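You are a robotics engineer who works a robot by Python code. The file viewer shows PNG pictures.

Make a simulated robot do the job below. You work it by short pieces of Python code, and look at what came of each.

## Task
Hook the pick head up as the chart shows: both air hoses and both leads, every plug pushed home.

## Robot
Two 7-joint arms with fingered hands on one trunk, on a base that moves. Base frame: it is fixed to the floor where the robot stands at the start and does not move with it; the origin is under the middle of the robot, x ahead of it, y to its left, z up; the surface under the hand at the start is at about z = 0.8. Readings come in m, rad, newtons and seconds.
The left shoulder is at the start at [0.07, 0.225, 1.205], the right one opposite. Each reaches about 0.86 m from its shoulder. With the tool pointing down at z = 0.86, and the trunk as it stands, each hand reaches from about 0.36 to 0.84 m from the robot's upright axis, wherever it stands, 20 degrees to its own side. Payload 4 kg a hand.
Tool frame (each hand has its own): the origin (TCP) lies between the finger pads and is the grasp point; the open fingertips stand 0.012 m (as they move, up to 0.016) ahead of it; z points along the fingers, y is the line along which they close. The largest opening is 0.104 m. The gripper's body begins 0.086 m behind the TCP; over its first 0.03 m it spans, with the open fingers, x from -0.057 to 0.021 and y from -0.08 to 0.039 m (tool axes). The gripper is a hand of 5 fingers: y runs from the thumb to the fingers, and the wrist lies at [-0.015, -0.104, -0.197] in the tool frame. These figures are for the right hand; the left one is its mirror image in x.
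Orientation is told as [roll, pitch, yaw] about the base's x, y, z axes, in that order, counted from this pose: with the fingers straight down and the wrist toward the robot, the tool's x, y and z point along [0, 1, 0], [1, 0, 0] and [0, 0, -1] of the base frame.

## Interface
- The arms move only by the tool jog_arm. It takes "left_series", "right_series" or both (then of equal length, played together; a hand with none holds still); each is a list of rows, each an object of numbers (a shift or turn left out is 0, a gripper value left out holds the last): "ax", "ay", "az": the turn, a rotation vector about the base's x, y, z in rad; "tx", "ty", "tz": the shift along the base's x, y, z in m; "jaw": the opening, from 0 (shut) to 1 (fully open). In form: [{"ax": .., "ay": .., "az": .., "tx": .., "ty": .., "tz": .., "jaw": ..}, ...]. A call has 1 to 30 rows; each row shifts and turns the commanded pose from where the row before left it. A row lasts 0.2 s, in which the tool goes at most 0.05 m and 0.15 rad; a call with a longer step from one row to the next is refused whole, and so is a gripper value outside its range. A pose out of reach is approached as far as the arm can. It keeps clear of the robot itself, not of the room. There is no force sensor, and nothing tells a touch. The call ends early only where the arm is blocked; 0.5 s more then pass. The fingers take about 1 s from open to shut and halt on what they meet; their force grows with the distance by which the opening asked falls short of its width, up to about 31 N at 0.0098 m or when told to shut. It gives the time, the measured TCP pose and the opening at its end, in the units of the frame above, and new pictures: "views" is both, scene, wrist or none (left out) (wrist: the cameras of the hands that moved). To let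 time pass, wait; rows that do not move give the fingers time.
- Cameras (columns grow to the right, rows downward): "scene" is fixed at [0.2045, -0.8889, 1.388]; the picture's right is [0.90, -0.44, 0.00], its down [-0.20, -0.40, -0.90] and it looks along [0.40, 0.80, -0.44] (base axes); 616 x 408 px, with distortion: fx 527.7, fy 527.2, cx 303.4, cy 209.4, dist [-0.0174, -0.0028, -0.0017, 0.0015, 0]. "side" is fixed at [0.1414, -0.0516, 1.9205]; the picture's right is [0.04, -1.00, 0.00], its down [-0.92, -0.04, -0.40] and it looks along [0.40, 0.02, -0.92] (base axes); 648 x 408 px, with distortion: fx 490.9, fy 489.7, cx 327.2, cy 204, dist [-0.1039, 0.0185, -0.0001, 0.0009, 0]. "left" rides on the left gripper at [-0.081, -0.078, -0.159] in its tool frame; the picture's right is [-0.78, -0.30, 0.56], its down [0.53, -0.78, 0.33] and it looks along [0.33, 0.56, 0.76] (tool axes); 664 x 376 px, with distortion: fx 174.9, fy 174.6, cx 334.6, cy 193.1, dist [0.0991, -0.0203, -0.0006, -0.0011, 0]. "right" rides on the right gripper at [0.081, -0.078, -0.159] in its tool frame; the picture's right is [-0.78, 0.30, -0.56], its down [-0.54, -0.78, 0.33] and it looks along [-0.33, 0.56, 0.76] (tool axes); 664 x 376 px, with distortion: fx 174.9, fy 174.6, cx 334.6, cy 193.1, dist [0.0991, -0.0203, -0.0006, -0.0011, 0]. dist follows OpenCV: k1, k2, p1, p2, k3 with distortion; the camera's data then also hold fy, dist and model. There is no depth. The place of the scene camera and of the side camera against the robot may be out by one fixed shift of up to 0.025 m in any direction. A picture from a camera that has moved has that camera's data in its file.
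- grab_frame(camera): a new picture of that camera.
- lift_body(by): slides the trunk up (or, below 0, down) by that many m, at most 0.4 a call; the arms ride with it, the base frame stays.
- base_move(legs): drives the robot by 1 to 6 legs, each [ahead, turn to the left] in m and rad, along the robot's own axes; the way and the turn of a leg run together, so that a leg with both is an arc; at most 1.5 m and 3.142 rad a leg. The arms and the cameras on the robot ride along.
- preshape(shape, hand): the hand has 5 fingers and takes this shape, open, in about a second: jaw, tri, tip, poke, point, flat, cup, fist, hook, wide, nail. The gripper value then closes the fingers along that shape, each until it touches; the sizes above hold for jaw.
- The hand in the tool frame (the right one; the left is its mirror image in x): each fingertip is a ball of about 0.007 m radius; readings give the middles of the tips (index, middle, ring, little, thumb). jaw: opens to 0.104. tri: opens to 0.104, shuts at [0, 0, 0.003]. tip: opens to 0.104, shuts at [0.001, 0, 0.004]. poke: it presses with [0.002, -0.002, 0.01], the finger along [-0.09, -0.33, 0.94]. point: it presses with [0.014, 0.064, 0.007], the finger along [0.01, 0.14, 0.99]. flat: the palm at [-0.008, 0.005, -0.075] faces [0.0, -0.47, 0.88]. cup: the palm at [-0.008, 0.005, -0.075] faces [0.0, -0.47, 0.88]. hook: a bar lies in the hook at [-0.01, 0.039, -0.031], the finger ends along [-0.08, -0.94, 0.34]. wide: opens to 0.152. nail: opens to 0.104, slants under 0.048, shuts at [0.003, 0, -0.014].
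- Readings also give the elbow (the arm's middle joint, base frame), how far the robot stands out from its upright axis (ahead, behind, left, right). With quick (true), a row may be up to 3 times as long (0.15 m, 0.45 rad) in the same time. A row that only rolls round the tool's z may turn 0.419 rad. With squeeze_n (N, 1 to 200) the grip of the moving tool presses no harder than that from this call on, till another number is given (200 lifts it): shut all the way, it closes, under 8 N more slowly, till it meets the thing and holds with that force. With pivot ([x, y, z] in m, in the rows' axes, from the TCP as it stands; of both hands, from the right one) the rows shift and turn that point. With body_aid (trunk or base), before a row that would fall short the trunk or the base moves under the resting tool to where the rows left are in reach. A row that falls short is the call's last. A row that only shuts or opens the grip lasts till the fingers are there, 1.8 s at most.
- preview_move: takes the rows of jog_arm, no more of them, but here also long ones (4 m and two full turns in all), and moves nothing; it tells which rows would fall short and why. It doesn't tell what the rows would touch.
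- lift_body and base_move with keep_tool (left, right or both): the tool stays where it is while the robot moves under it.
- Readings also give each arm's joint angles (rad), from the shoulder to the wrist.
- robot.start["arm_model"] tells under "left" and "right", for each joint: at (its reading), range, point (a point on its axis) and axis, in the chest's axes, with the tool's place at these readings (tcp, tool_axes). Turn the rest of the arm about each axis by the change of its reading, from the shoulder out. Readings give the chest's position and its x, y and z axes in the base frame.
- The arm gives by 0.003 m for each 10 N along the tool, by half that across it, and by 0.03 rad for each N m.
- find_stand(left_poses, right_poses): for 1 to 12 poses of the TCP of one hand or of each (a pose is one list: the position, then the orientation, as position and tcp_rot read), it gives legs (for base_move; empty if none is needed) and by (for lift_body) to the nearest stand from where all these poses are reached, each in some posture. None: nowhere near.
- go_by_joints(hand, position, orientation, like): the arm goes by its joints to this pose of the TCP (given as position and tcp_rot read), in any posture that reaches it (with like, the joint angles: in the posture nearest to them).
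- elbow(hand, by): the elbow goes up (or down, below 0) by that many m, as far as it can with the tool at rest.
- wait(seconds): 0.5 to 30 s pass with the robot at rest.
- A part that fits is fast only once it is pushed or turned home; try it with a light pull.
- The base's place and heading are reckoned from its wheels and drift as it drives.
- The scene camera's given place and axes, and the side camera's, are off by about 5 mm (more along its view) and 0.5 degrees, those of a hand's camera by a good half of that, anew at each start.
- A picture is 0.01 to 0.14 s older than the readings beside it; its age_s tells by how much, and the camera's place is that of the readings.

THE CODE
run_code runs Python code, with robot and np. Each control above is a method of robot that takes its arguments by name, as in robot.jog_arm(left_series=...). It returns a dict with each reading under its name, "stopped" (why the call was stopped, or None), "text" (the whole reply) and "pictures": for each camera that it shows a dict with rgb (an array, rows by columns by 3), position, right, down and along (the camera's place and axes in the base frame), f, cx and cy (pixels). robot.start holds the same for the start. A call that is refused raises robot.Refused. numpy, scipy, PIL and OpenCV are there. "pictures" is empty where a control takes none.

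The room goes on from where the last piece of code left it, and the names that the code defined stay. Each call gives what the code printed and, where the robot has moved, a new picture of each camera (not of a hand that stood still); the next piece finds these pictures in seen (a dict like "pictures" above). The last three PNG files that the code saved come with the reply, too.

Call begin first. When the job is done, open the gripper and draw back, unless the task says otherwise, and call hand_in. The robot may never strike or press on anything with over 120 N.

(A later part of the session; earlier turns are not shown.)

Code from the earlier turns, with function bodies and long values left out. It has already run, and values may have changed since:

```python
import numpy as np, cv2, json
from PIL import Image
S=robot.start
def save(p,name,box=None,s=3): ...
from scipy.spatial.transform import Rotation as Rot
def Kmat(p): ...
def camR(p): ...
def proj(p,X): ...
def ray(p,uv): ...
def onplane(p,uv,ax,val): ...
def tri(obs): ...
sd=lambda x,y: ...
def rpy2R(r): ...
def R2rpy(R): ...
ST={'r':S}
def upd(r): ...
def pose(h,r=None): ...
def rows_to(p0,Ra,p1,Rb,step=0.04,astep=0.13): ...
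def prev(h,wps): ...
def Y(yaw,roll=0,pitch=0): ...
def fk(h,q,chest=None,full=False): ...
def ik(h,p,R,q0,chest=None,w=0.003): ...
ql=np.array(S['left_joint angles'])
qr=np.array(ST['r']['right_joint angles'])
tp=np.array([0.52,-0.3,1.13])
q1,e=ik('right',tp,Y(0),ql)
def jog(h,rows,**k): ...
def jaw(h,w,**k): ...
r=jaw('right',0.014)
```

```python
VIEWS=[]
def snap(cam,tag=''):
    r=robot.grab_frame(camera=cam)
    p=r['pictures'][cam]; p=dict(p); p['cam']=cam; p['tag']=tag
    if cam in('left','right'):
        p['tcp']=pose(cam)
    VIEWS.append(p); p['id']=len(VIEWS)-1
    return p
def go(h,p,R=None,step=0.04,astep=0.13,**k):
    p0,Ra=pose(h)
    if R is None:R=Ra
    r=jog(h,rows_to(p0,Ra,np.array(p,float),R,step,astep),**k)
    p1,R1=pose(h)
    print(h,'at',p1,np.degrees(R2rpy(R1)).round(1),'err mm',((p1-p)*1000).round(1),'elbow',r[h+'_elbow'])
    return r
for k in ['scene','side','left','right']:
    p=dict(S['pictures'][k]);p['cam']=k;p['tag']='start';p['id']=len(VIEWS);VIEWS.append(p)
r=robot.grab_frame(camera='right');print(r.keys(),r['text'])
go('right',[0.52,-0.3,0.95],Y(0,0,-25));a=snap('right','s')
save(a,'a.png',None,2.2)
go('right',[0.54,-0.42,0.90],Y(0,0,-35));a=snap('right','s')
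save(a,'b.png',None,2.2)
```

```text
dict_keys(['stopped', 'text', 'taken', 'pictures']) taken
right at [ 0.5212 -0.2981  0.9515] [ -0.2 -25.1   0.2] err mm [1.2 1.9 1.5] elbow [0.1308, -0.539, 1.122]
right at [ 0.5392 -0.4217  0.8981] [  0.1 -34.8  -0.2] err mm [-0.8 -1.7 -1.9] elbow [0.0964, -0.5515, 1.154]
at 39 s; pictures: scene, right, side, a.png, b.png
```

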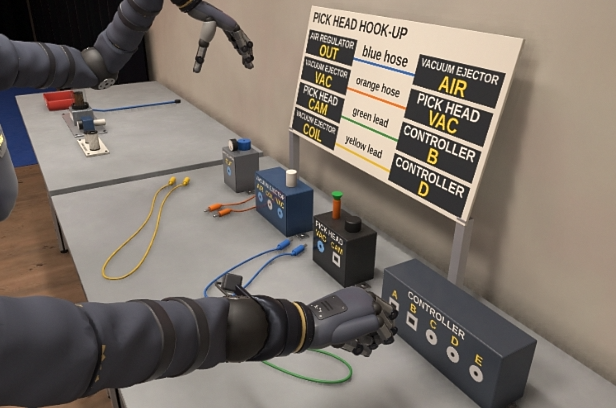

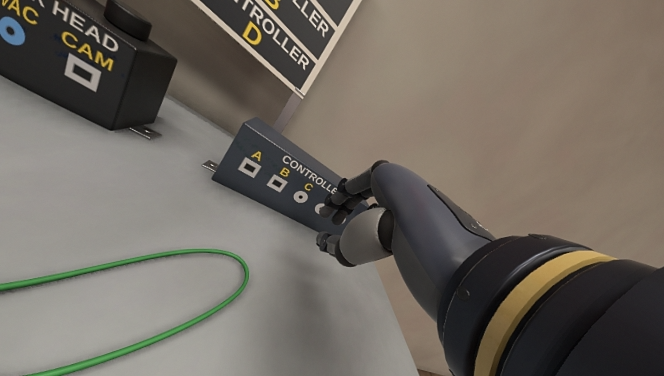

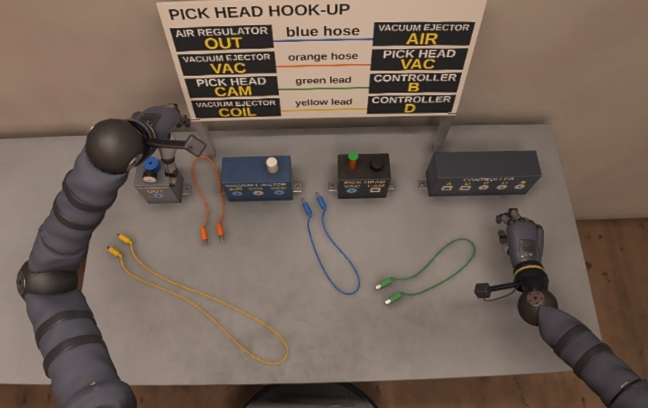

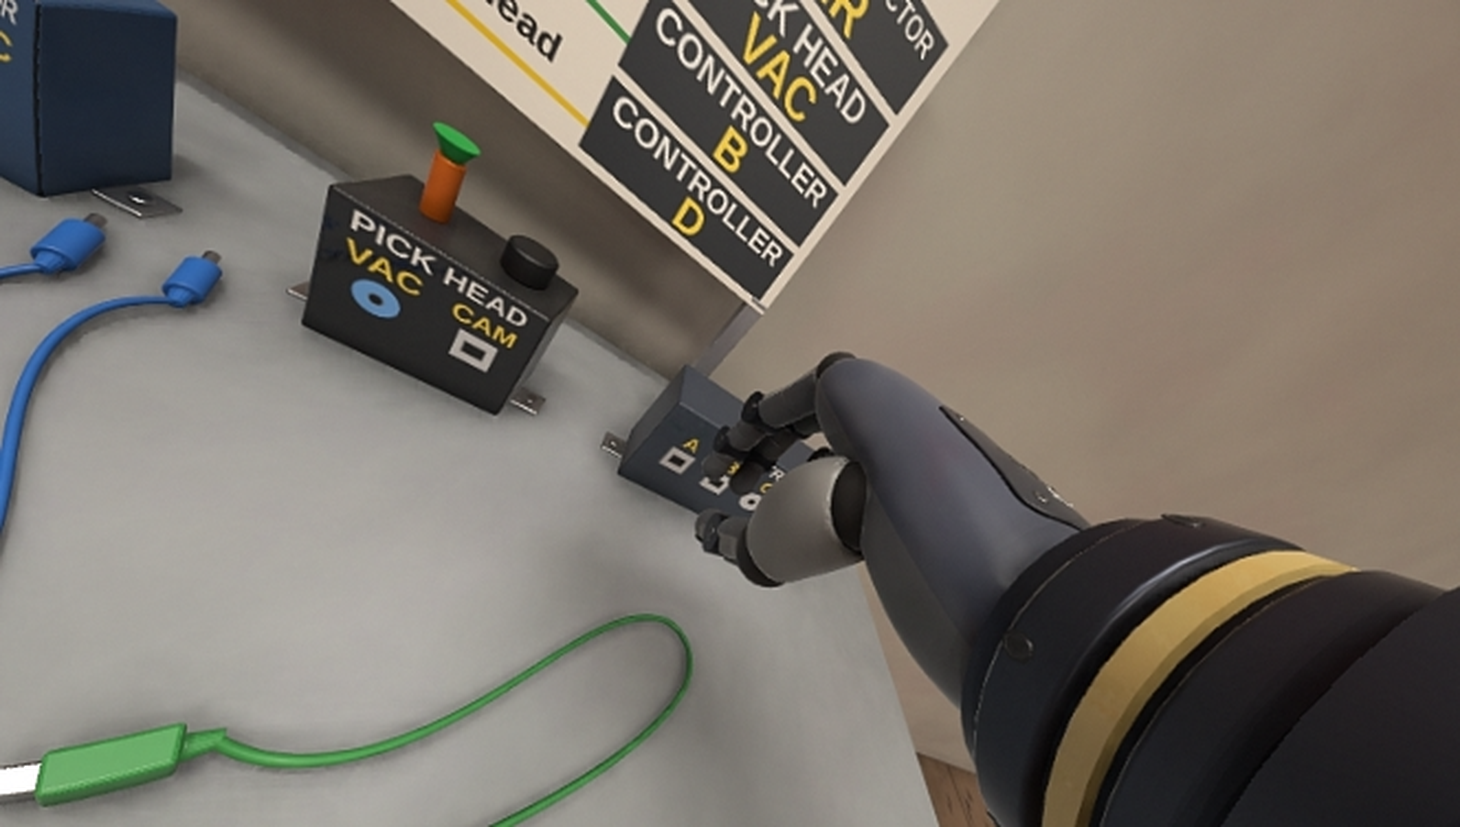

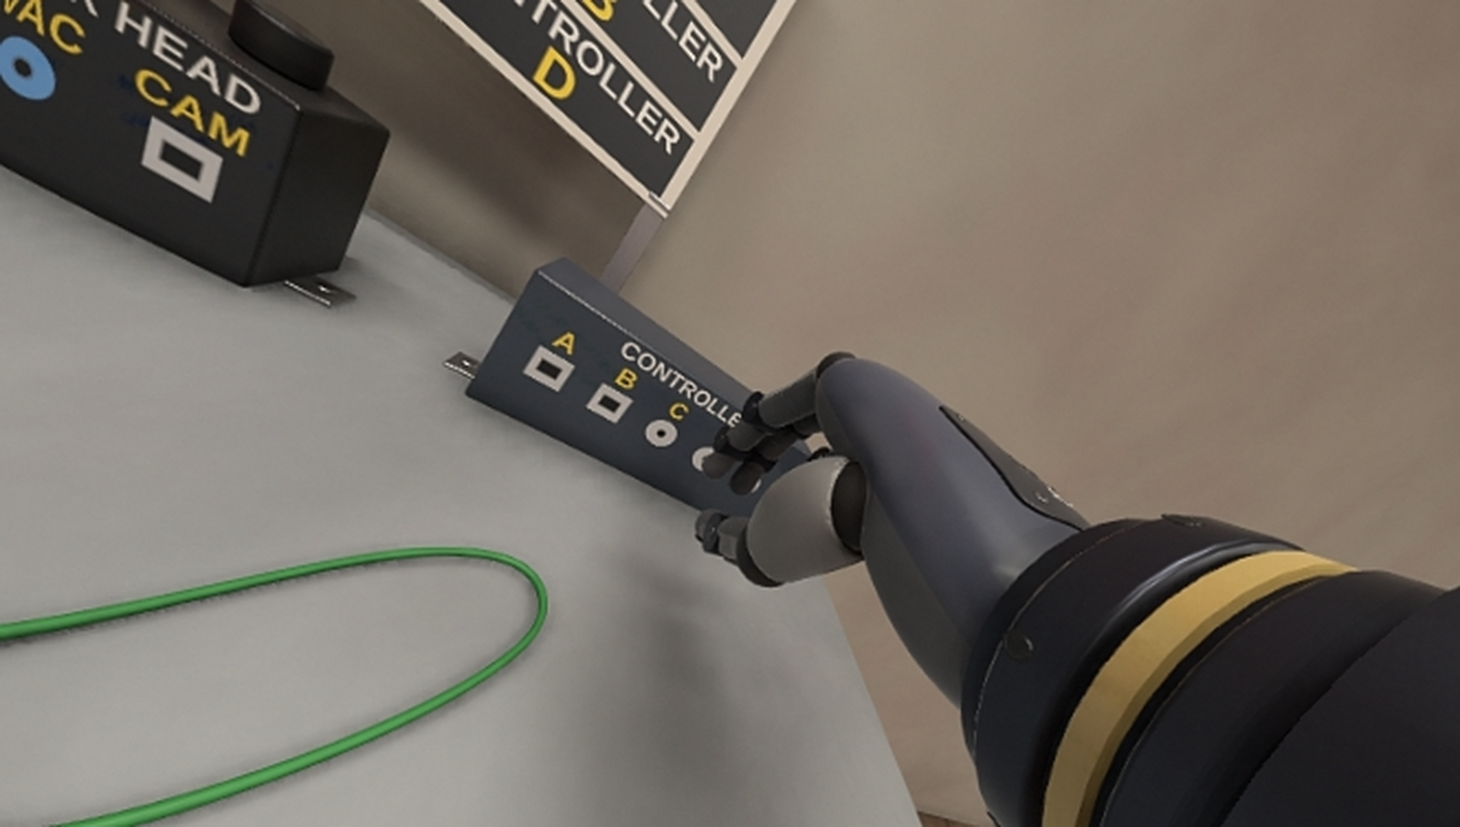

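```python
CMD={h:pose(h) for h in('left','right')}
RES={'left':[],'right':[]}
def go(h,p,R=None,step=0.04,astep=0.13,quiet=False,**k):
    p0,Ra=CMD[h]
    if R is None:R=Ra
    p=np.array(p,float)
    rows=rows_to(p0,Ra,p,R,step,astep)
    r=jog(h,rows,**k)
    p1,R1=pose(h)
    e=p1-p; er=Rot.from_matrix(R1@R.T).as_rotvec()
    bad=bool(r['stopped']) or ('out of reach' in r['text'])
    if bad: CMD[h]=(p1,R1); print(r['text'])
    else: CMD[h]=(p,R); RES[h].append(np.r_[e,er])
    if not quiet or bad: print(h,'at',p1,np.degrees(R2rpy(R1)).round(1),'err mm',(e*1000).round(1),'mrad',(er*1000).round(0),'elb',r[h+'_elbow'],'w',r[h+'_grip_width'])
    if bad: raise RuntimeError('move fell short or stopped')
    return r
def snap(cam,tag=''):
    r=robot.grab_frame(camera=cam)
    p=dict(r['pictures'][cam]); p['cam']=cam; p['tag']=tag
    if cam in('left','right'):
        p['tcp']=pose(cam);p['cmd']=CMD[cam]
    VIEWS.append(p); p['id']=len(VIEWS)-1
    return p
def sheet(ps,name,cols=2,s=1.15):
    ims=[cv2.resize(p['rgb'] if isinstance(p,dict) else p,None,fx=s,fy=s,interpolation=cv2.INTER_CUBIC) for p in ps]
    H=max(i.shape[0] for i in ims);W=max(i.shape[1] for i in ims)
    out=np.zeros((H*((len(ims)+cols-1)//cols),W*cols,3),np.uint8)
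    for k,i in enumerate(ims):
        if isinstance(ps[k],dict): cv2.putText(i,str(ps[k].get('id','')),(5,20),0,0.7,(255,0,255),2)
        out[k//cols*H:k//cols*H+i.shape[0],k%cols*W:k%cols*W+i.shape[1]]=i
    Image.fromarray(out).save(name)
snap('side','clear');snap('scene','clear')
L=[]
for p,R in [([0.60,-0.56,0.90],Y(-10,0,-30)),([0.58,-0.50,0.96],Y(-30,0,-15)),([0.56,-0.40,0.99],Y(25,0,-10)),([0.57,-0.28,0.90],Y(0,0,-30)),([0.55,-0.22,0.92],Y(-25,0,-25)),([0.50,-0.15,0.95],Y(30,0,-10))]:
    go('right',p,R);L.append(snap('right','s'))
sheet(L,'a.png')
```

```text
right at [ 0.6014 -0.5607  0.9011] [  0.2 -30.   -9.8] err mm [ 1.4 -0.7  1.1] mrad [ 4. -0.  6.] elb [0.1261, -0.543, 1.1435] w 0.0118
right at [ 0.5797 -0.5012  0.9624] [  0.1 -15.1 -29.7] err mm [-0.3 -1.2  2.4] mrad [-0. -2.  6.] elb [0.1495, -0.5416, 1.1616] w 0.0118
right at [ 0.5586 -0.3986  0.9908] [ -0.3 -10.3  25.4] err mm [-1.4  1.4  0.8] mrad [-2. -7.  6.] elb [0.1366, -0.5489, 1.1737] w 0.0118
right at [ 0.5657 -0.2798  0.9032] [  0.2 -30.3   0.1] err mm [-4.3  0.2  3.2] mrad [ 3. -4.  4.] elb [0.1611, -0.5105, 1.0694] w 0.0118
right at [ 0.5506 -0.2192  0.9212] [ -0.1 -25.4 -24.8] err mm [0.6 0.8 1.2] mrad [-4. -5.  3.] elb [0.2297, -0.4257, 0.9975] w 0.0118
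right at [ 0.4985 -0.1503  0.9521] [ -0.1 -10.4  30.1] err mm [-1.5 -0.3  2.1] mrad [ 3. -7.  2.] elb [0.2189, -0.4848, 1.0761] w 0.0118
at 48 s; pictures: scene, right, side, a.png
```

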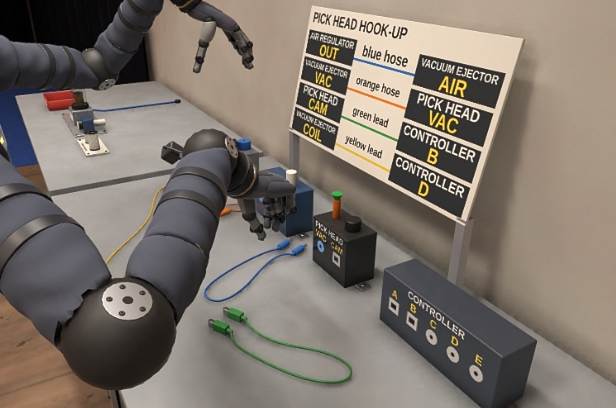

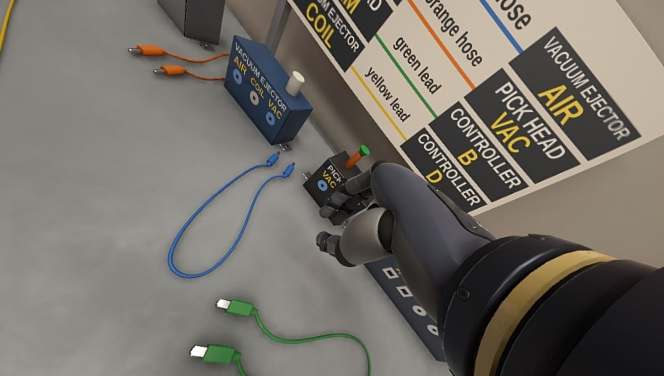

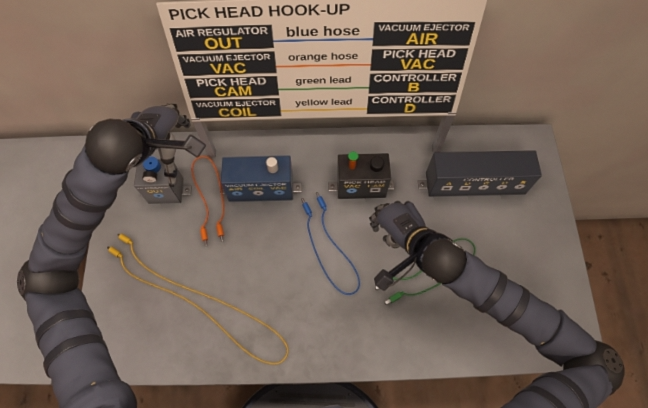

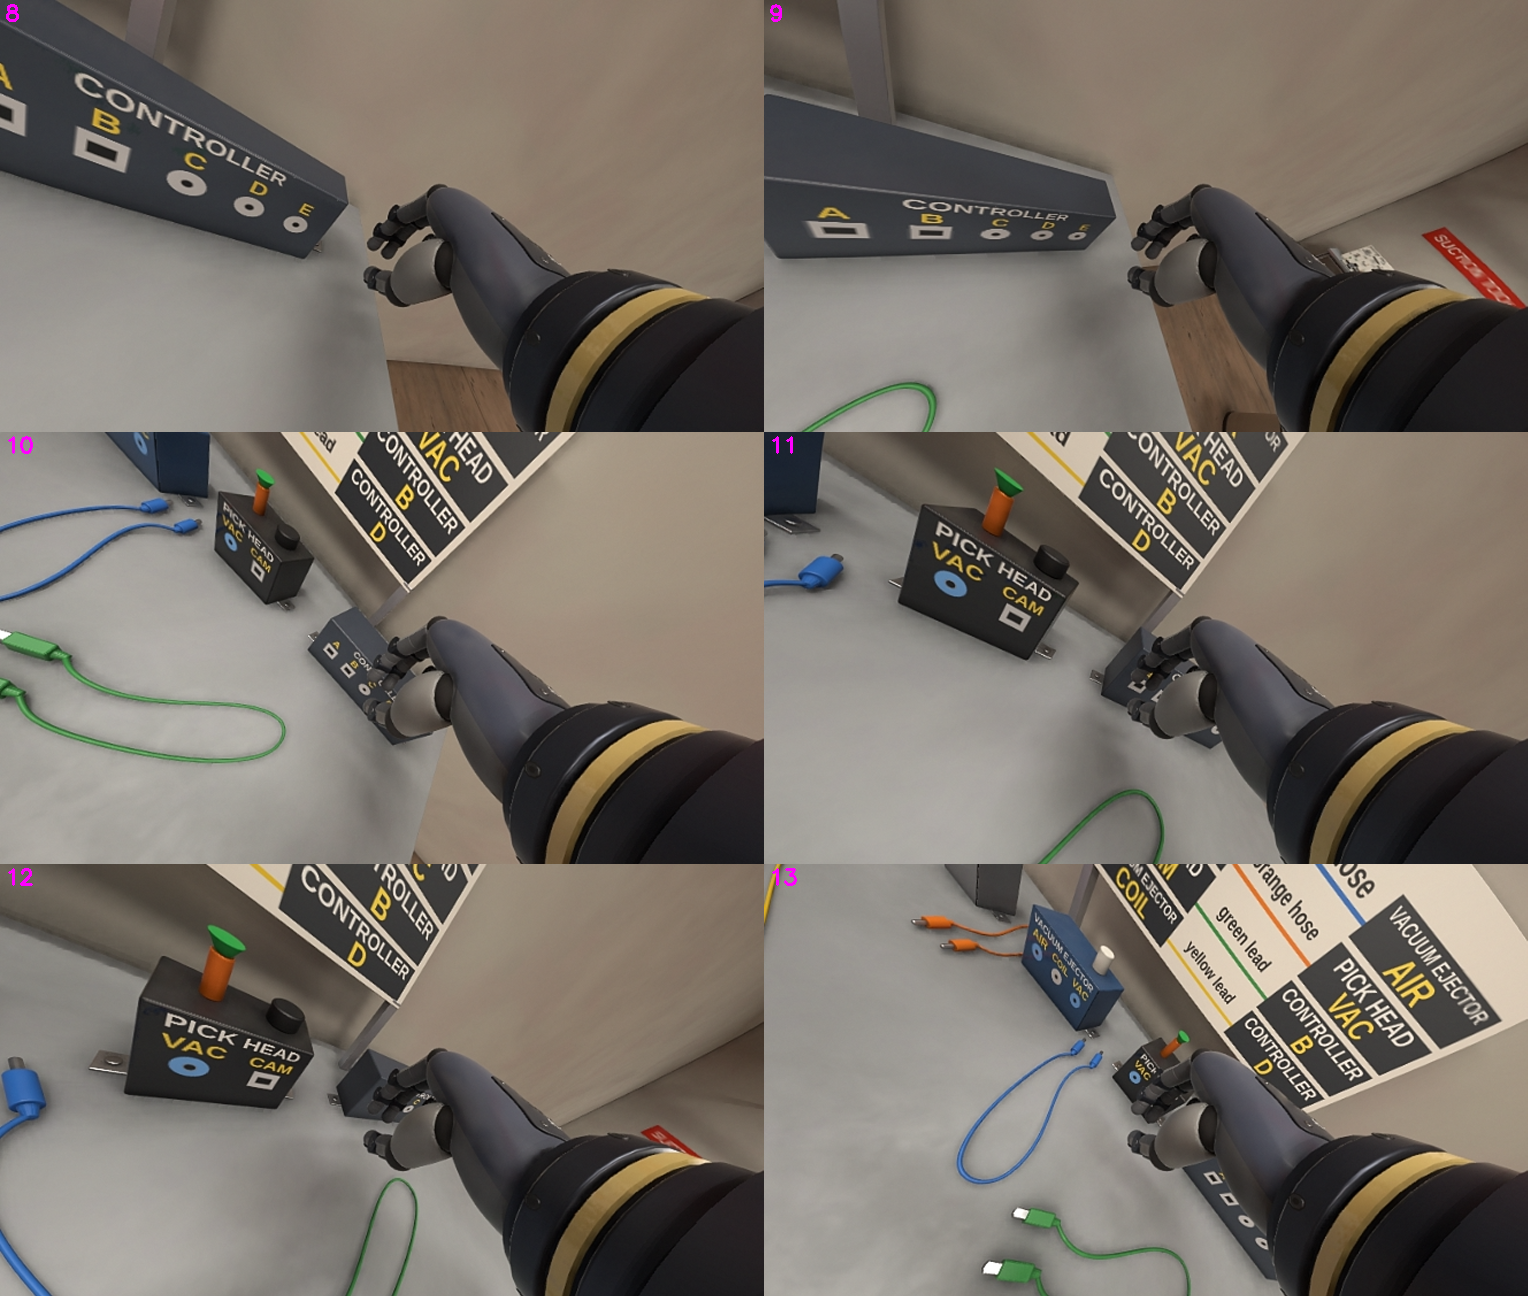

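```python
def rest(h=None,t=0.5):
    r=upd(robot.wait(seconds=t))
    if h:
        p1,R1=pose(h);print('  rest err',((p1-CMD[h][0])*1000).round(1),(Rot.from_matrix(R1@CMD[h][1].T).as_rotvec()*1000).round(0))
rest('right');rest('right')
L=[]
for p,R in [([0.56,-0.08,0.91],Y(10,0,-25)),([0.55,-0.01,0.92],Y(-10,0,-20)),([0.52,0.05,0.92],Y(25,0,-15)),([0.47,-0.1,0.93],Y(-40,0,0)),([0.47,-0.27,0.88],Y(10,0,0)),([0.45,-0.30,0.88],Y(50,0,0))]:
    go('right',p,R);rest('right');L.append(snap('right','s'))
sheet(L,'a.png')
```

```text
rest err [-1.2 -0.5  2.1] [ 5. -5. -2.]
  rest err [-1.  -0.6  1.9] [ 5. -5. -2.]
right at [ 0.5601 -0.0803  0.9111] [  0.1 -25.1  10. ] err mm [ 0.1 -0.3  1.1] mrad [ 1. -1. -0.] elb [0.2466, -0.3973, 0.9826] w 0.0118
  rest err [-0.1 -0.1  0.9] [ 1. -1.  2.]
right at [ 0.5511 -0.0105  0.9194] [  0.2 -19.9  -9.9] err mm [ 1.1 -0.5 -0.6] mrad [4. 0. 4.] elb [0.2849, -0.2703, 0.958] w 0.0118
  rest err [ 1.1 -0.3 -0.7] [ 4. -1.  6.]
right at [0.5181 0.0519 0.9212] [  0.2 -15.   25. ] err mm [-1.9  1.9  1.2] mrad [4. 1. 2.] elb [0.2946, -0.3031, 0.9746] w 0.0118
  rest err [-1.7  1.9  1. ] [5. 0. 2.]
right at [ 0.4695 -0.0996  0.9296] [  0.4  -0.2 -40.1] err mm [-0.5  0.4 -0.4] mrad [ 3. -8. -2.] elb [0.3798, -0.3339, 1.2303] w 0.0118
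  rest err [-1.1  1.1 -2.1] [-1. -9.  1.]
right at [ 0.467  -0.2715  0.8807] [ 0.2 -0.4 10.3] err mm [-3.  -1.5  0.7] mrad [ 4. -6.  4.] elb [0.2012, -0.5315, 1.2059] w 0.0118
  rest err [-2.7 -1.4  1.2] [ 5. -6.  0.]
right at [ 0.4474 -0.3008  0.88  ] [ 0.3 -0.2 50.2] err mm [-2.6 -0.8  0. ] mrad [6. 1. 3.] elb [0.1533, -0.5464, 1.1973] w 0.0118
  rest err [-2.7 -1.  -0.1] [6. 1. 3.]
at 63 s; pictures: scene, right, side, a.png
```

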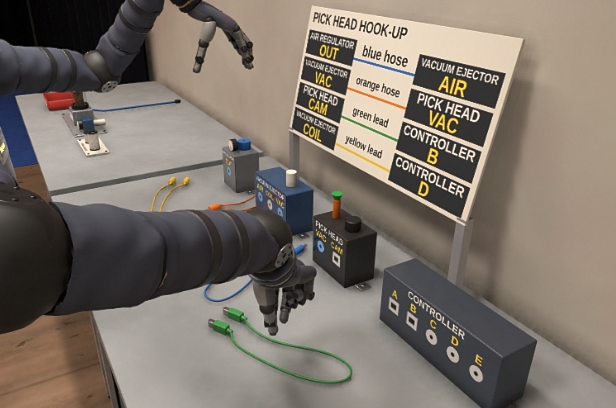

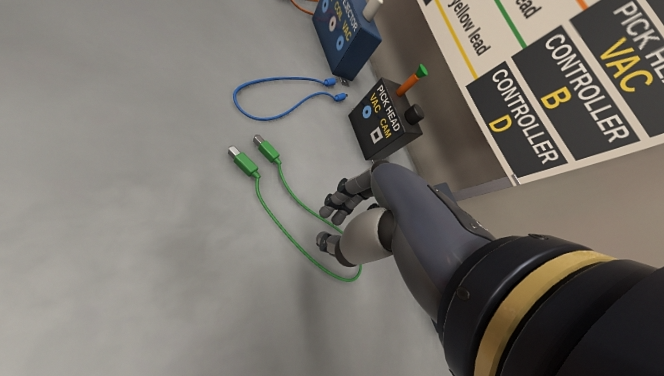

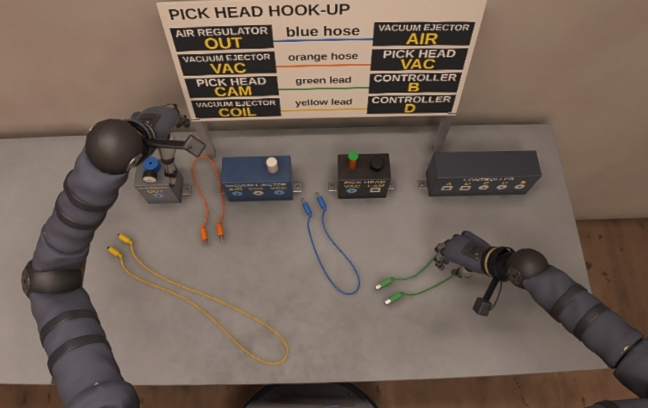

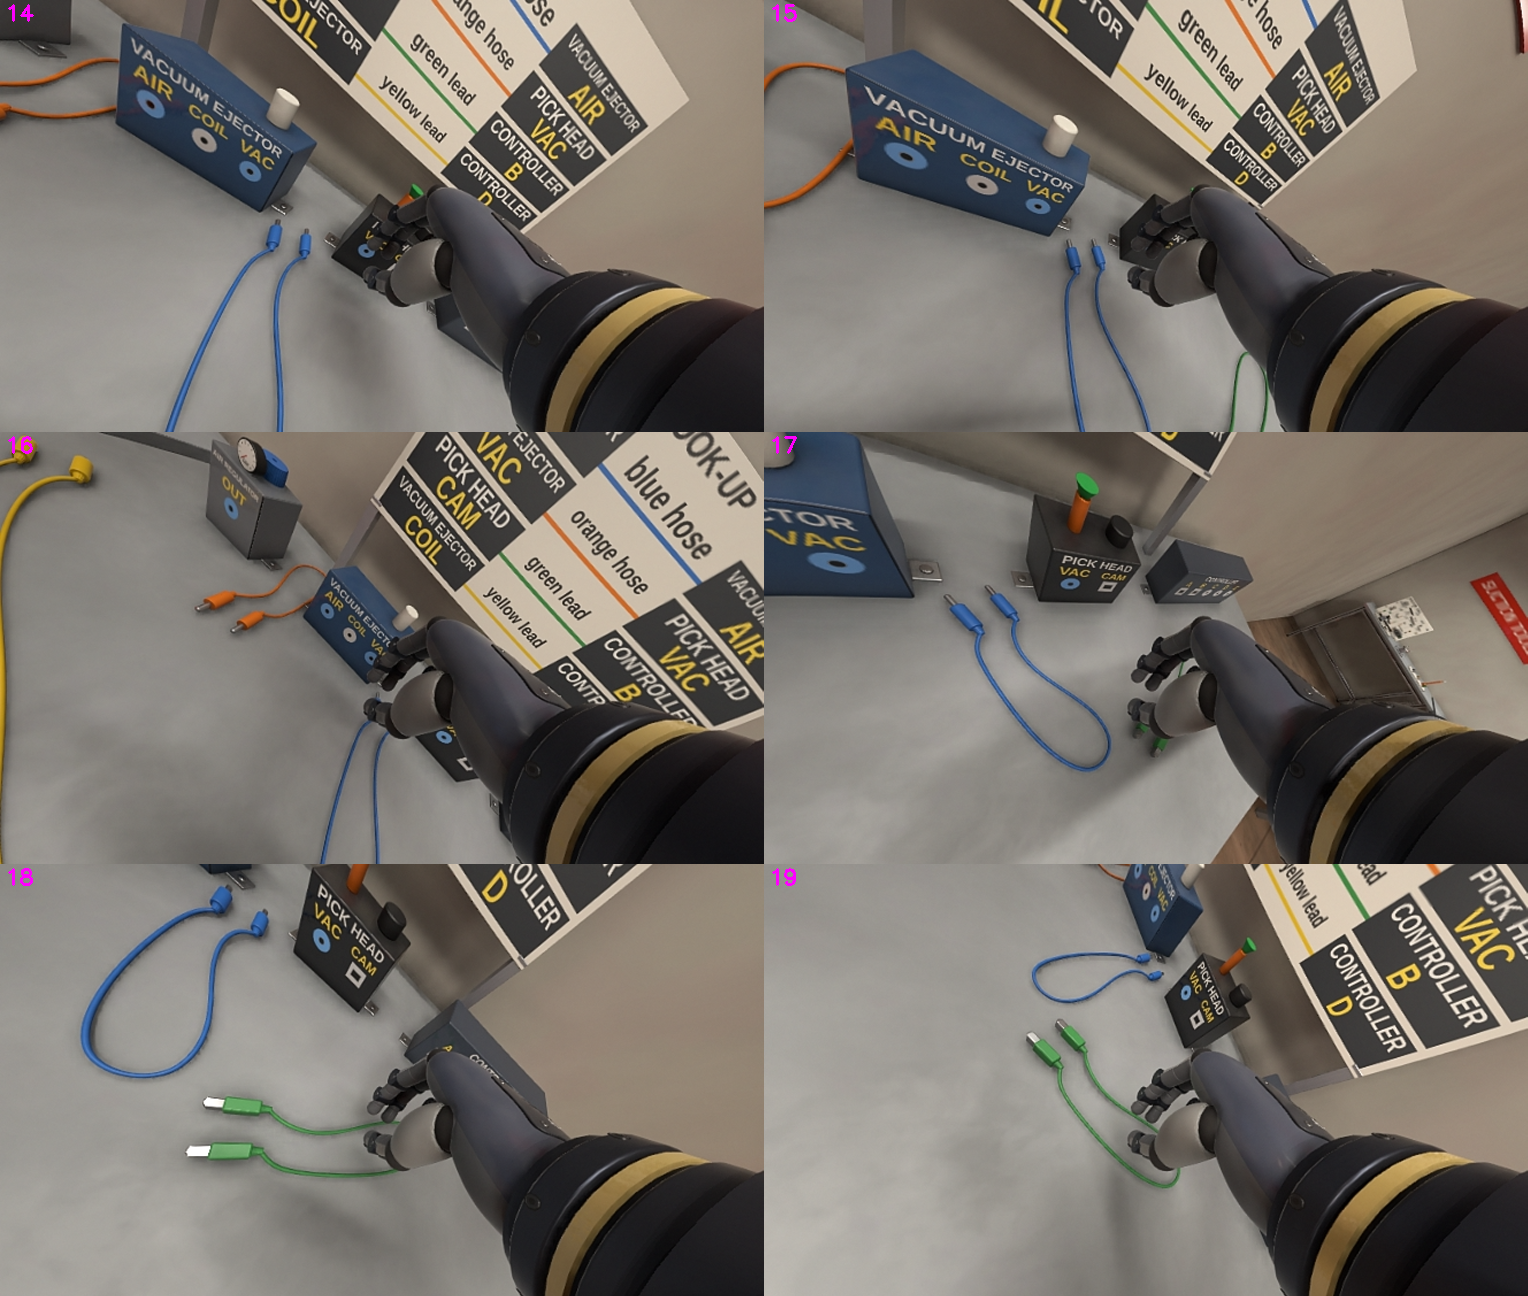

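```python
go('right',[0.48,-0.38,0.98],Y(10,0,0));rest();snap('right','s')
upd(robot.preshape(shape='tri',hand='left'));jaw('left',0.014)
L=[]
for p,R in [([0.50,0.36,1.0],Y(0,0,-10)),([0.52,0.50,0.92],Y(0,0,-20)),([0.52,0.55,0.90],Y(-30,0,-10)),([0.53,0.36,0.91],Y(-10,0,-25)),([0.54,0.28,0.91],Y(15,0,-20)),([0.53,0.17,0.92],Y(-20,0,-15)),([0.55,0.05,0.92],Y(-5,0,-20)),([0.48,0.2,0.93],Y(45,0,0))]:
    go('left',p,R);rest();L.append(snap('left','s'))
sheet(L,'a.png')
```

```text
right at [ 0.4812 -0.3789  0.9815] [ 0.5 -0.2  9.9] err mm [1.2 1.1 1.5] mrad [ 9. -1. -2.] elb [0.102, -0.5535, 1.2075] w 0.0118
left at [0.4987 0.3598 1.0023] [-0.2 -9.7 -0.2] err mm [-1.3 -0.2  2.3] mrad [-4.  5. -4.] elb [0.1052, 0.5483, 1.1528] w 0.0132
left at [0.5178 0.5013 0.9225] [ -0.1 -20.    0.1] err mm [-2.2  1.3  2.5] mrad [-1.  0.  1.] elb [0.0857, 0.5555, 1.2227] w 0.0132
left at [0.5179 0.552  0.9009] [ -0.2 -10.  -30. ] err mm [-2.1  2.   0.9] mrad [-4.  2. -1.] elb [0.2273, 0.5023, 1.2936] w 0.0132
left at [0.5268 0.3644 0.9098] [ -0.3 -24.8  -9.7] err mm [-3.2  4.4 -0.2] mrad [-4.  4.  2.] elb [0.1316, 0.5464, 1.2111] w 0.0132
left at [0.5371 0.2799 0.9105] [ -0.1 -19.8  15.2] err mm [-2.9 -0.1  0.5] mrad [-3.  2.  3.] elb [0.2926, 0.4565, 1.2822] w 0.0132
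left at [0.5291 0.1674 0.9213] [  0.3 -15.  -20.2] err mm [-0.9 -2.6  1.3] mrad [ 4. -2. -2.] elb [0.3065, 0.4307, 1.3069] w 0.0132
!! left hand out of reach, approached as far as the arm can: row 2 (row 2: joint 1, 2 at its end (1 is at the shoulder); short by 0.02 m and 0.052 rad)
time_s: 82.4
left_position: [0.5341, 0.131, 0.9205]
left_tcp_rot: [0.004, -0.287, -0.266]
left_grip_width: 0.0132
left_shape: tri
left_fingertips: [[-0.0086, 0.0135, 0.0049], [0.0088, 0.0144, 0.004], [0.024, -0.0072, -0.0544], [0.0368, -0.0082, -0.0607], [-0.0003, -0.0147, 0.0019]]
left_joint angles: [-1.152, 2.562, 0.6, 2.143, 0.175, -0.862, 2.126]
left_elbow: [0.3338, 0.3963, 1.3044]
left hand out of reach, approached as far as the arm can: row 2 (row 2: joint 1, 2 at its end (1 is at the shoulder); short by 0.02 m and 0.052 rad)
right_position: [0.4804, -0.3784, 0.9827]
right_tcp_rot: [0.009, -0.004, 0.178]
right_grip_width: 0.0118
right_shape: tri
right_fingertips: [[0.009, 0.0139, 0.0042], [-0.0093, 0.014, 0.0048], [-0.0247, -0.0071, -0.0553], [-0.038, -0.0079, -0.0613], [-0.0001, -0.0155, 0.003]]
right_joint angles: [1.859, 1.525, -1.948, 2.063, 1.271, -0.887, 0.469]
right_elbow: [0.1024, -0.5524, 1.2047]
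left joints allow a turn about the tool's z of: [1.571, 0.0]
trunk travel left (down, up): [-0.699, 0.241]
robot x, y, heading: [-0.0008, -0.0047, 0.005]
stands out: [0.581, 0.27, 0.474, 0.62]
chest position: [-0.0001, 0.0008, 1.2039]
chest axes: [[1.0, 0.0, 0.0003], [0.0, 1.0, -0.0007], [-0.0003, 0.0007, 1.0]]
left at [0.5341 0.131  0.9205] [  0.2 -16.4 -15.2] err mm [-15.9  81.    0.5] mrad [  15.   61. -177.] elb [0.3338, 0.3963, 1.3044] w 0.0132
Traceback (most recent call last):
  File "code12", line 6, in <module>
    go('left',p,R);rest();L.append(snap('left','s'))
    ~~^^^^^^^^^^^^
  File "code10", line 16, in go
    if bad: raise RuntimeError('move fell short or stopped')
            ^^^^^^^^^^^^^^^^^^^^^^^^^^^^^^^^^^^^^^^^^^^^^^^^
RuntimeError: move fell short or stopped
at 82 s; pictures: scene, right, left, side
```

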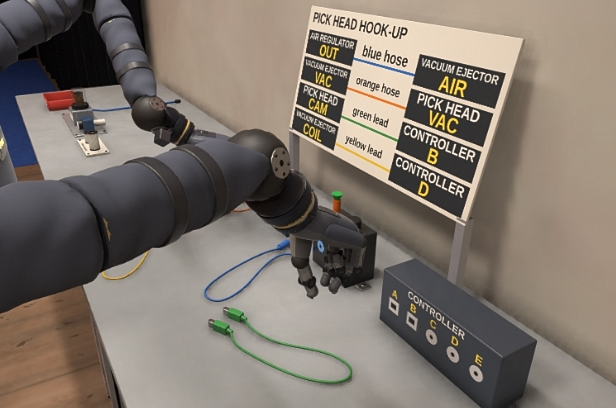

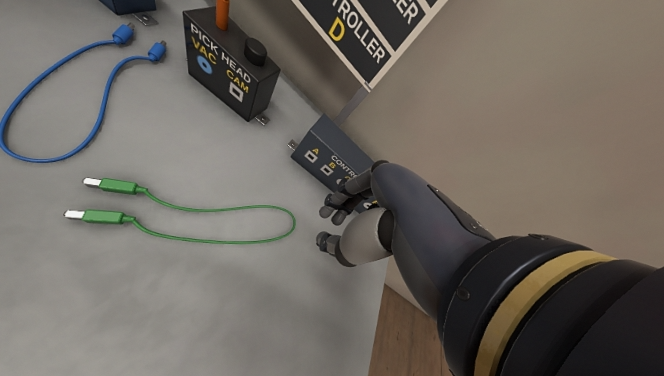

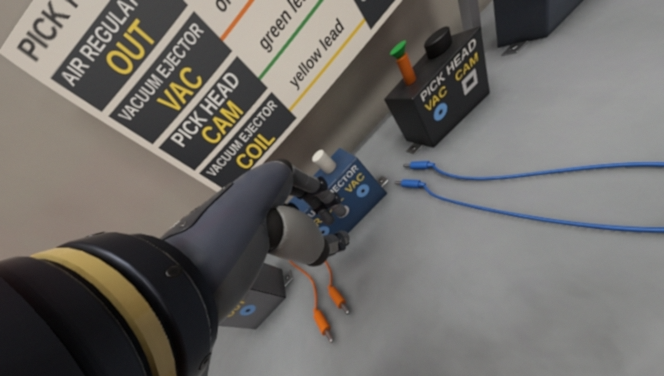

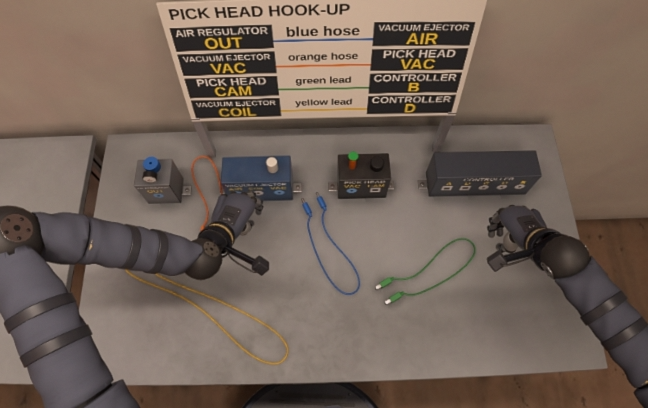

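```python
sheet(L,'a.png')
def qnow(h): return np.array(ST['r'][h+'_joint angles'])
def showpath(h,q1):
    q0=qnow(h)
    for s in np.linspace(0,1,11):
        p,R,Pj=fk(h,q0+(q1-q0)*s,full=True);print(round(s,1),p,np.degrees(R2rpy(R)).round(),Pj[3],Pj[5])
print(prev('left',[([0.5,0.3,1.1],Y(0))]))
go('left',[0.5,0.3,1.1],Y(0))
print(qnow('left'))
q1,e=ik('left',np.array([0.52,0.25,1.08]),Y(0),ql);print(q1,e)
showpath('left',q1)
```

```text
every row is in reach
left fingertips at the last pose, as now bent (base frame): [[0.515, 0.291, 1.098], [0.515, 0.309, 1.098], [0.494, 0.325, 1.157], [0.493, 0.337, 1.163], [0.486, 0.3, 1.099]]
left at [0.5009 0.2985 1.1005] [-0.2 -0.2  0.2] err mm [ 0.9 -1.5  0.5] mrad [-3. -3.  4.] elb [0.1496, 0.476, 1.4029] w 0.0132
[-0.302  2.264  0.297  2.112  1.55  -0.728  0.993]
[ 0.9643  0.8314 -0.5292  2.092   0.9078 -1.8194  0.7532] 2.5136928803205968e-05
0.0 [0.5007 0.2974 1.0999] [-0. -0.  0.] [0.1525 0.4741 1.403 ] [0.3959 0.3128 1.2969]
0.1 [0.4935 0.3476 1.1085] [-0. -2.  6.] [0.1201 0.5031 1.373 ] [0.3818 0.3513 1.3022]
0.2 [0.4835 0.3851 1.1067] [-1. -3. 10.] [0.0964 0.526  1.3348] [0.3692 0.3818 1.299 ]
0.3 [0.4749 0.4086 1.0969] [-2. -2. 14.] [0.0833 0.5424 1.2912] [0.3609 0.4028 1.2893]
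0.4 [0.4705 0.4177 1.0824] [-3. -1. 16.] [0.0818 0.5517 1.2452] [0.3584 0.4135 1.276 ]
0.5 [0.4716 0.4131 1.0672] [-4. -0. 16.] [0.0922 0.5539 1.2001] [0.3622 0.4134 1.2624]
0.6 [0.4779 0.3963 1.055 ] [-5.  1. 15.] [0.1136 0.5488 1.1592] [0.3716 0.4024 1.2517]
0.7 [0.4882 0.3692 1.0488] [-5.  2. 12.] [0.1446 0.5366 1.1253] [0.3846 0.381  1.2466]
0.8 [0.5003 0.3341 1.0505] [-5.  2.  9.] [0.1828 0.5176 1.101 ] [0.3985 0.3501 1.249 ]
0.9 [0.5118 0.2936 1.061 ] [-3.  1.  5.] [0.2252 0.4922 1.0877] [0.41   0.3109 1.2594]
1.0 [0.52 0.25 1.08] [0. 0. 0.] [0.2689 0.461  1.0862] [0.4157 0.265  1.2773]
at 85 s; pictures: scene, left, side, a.png
```

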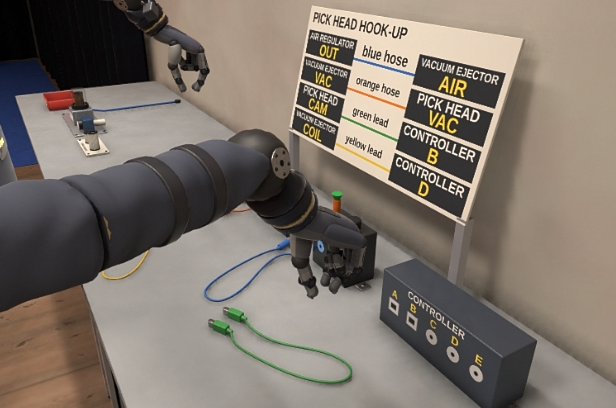

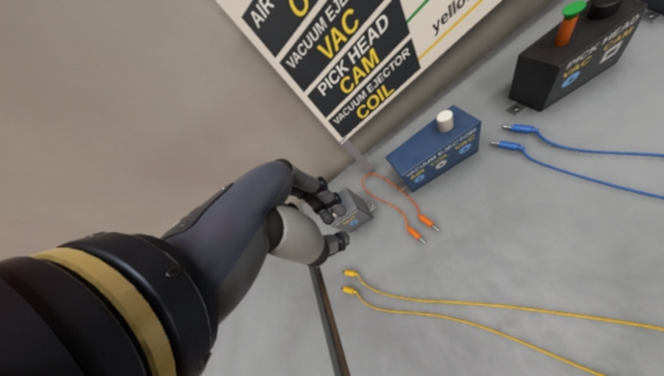

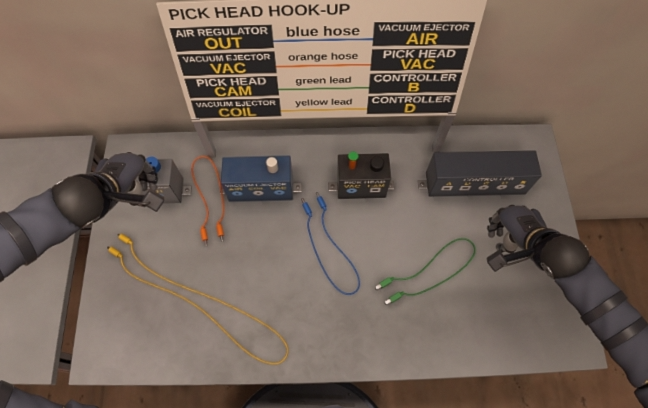

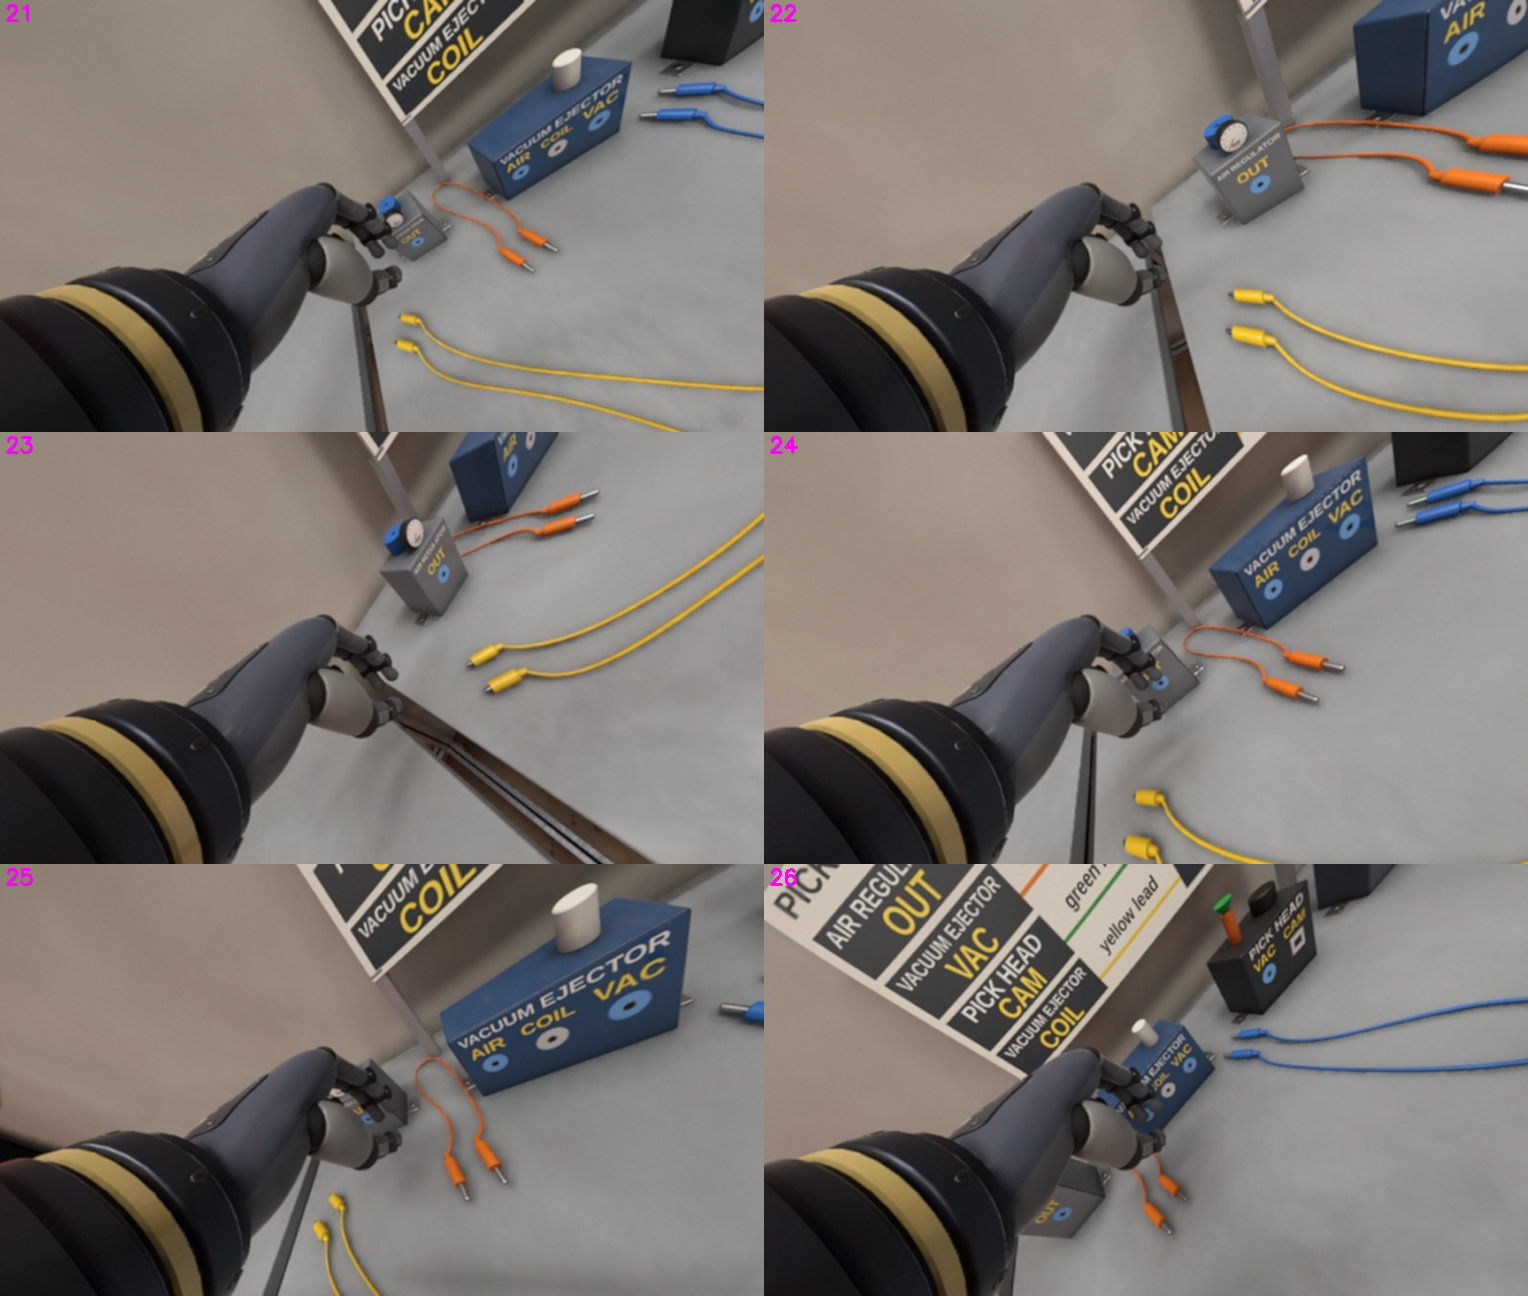

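```python
def gj(h,p,R,like=None):
    q1,e=ik(h,np.array(p),R,ql if like is None else like)
    r=upd(robot.go_by_joints(hand=h,position=list(map(float,p)),orientation=R2rpy(R).tolist(),like=q1.tolist()))
    CMD[h]=(np.array(p,float),R); print(h,pose(h)[0],qnow(h),r[h+'_elbow'])
_go=go
def go(h,p,R=None,step=0.04,astep=0.13,check=True,**k):
    if check:
        p0,Ra=CMD[h]
        rows=rows_to(p0,Ra,np.array(p,float),Ra if R is None else R,step,astep)
        if len(rows)>30: rows=rows_to(p0,Ra,np.array(p,float),Ra if R is None else R,0.05,0.15)
        t=robot.preview_move(**{h+'_series':rows})['text']
        if 'every row is in reach' not in t: print(t); raise RuntimeError('preview says short')
    return _go(h,p,R,step,astep,**k)
gj('left',[0.52,0.25,1.08],Y(0))
L=[]
for p,R in [([0.54,0.06,0.95],Y(-5,0,-10)),([0.50,0.2,0.95],Y(45,0,0)),([0.47,0.3,0.95],Y(90,0,-15)),([0.5,0.40,0.93],Y(35,0,0))]:
    go('left',p,R);rest();L.append(snap('left','s'));print(qnow('left'))
sheet(L,'a.png')
```

```text
left [0.5204 0.2507 1.0794] [ 1.059  0.92  -0.675  2.094  0.977 -1.724  0.826] [0.2606, 0.4812, 1.1153]
left at [0.5378 0.0598 0.9562] [ 0.1 -9.8 -5. ] err mm [-2.2 -0.2  6.2] mrad [1. 3. 0.] elb [0.3129, 0.365, 1.0299] w 0.0132
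[ 0.925  0.501 -1.082  2.051  0.354 -1.588  1.087]
left at [0.4993 0.2009 0.9535] [ 0.1  0.1 45. ] err mm [-0.7  0.9  3.5] mrad [-0.  3.  1.] elb [0.3098, 0.4248, 1.0993] w 0.0132
[ 1.136  0.709 -1.244  2.075  0.677 -2.018  1.873]
left at [0.4694 0.3007 0.9511] [ -0.1 -15.   90.1] err mm [-0.6  0.7  1.1] mrad [-1. -1.  1.] elb [0.342, 0.4076, 1.2393] w 0.0132
[ 1.735  0.648 -2.066  1.911  1.269 -2.016  2.8  ]
left at [0.5014 0.4008 0.9305] [-0.1  0.1 35.1] err mm [1.4 0.8 0.5] mrad [-2.  1.  2.] elb [0.1765, 0.5376, 1.2208] w 0.0132
[ 1.864  1.29  -2.157  2.044  0.82  -1.197  1.59 ]
at 98 s; pictures: scene, left, side, a.png
```

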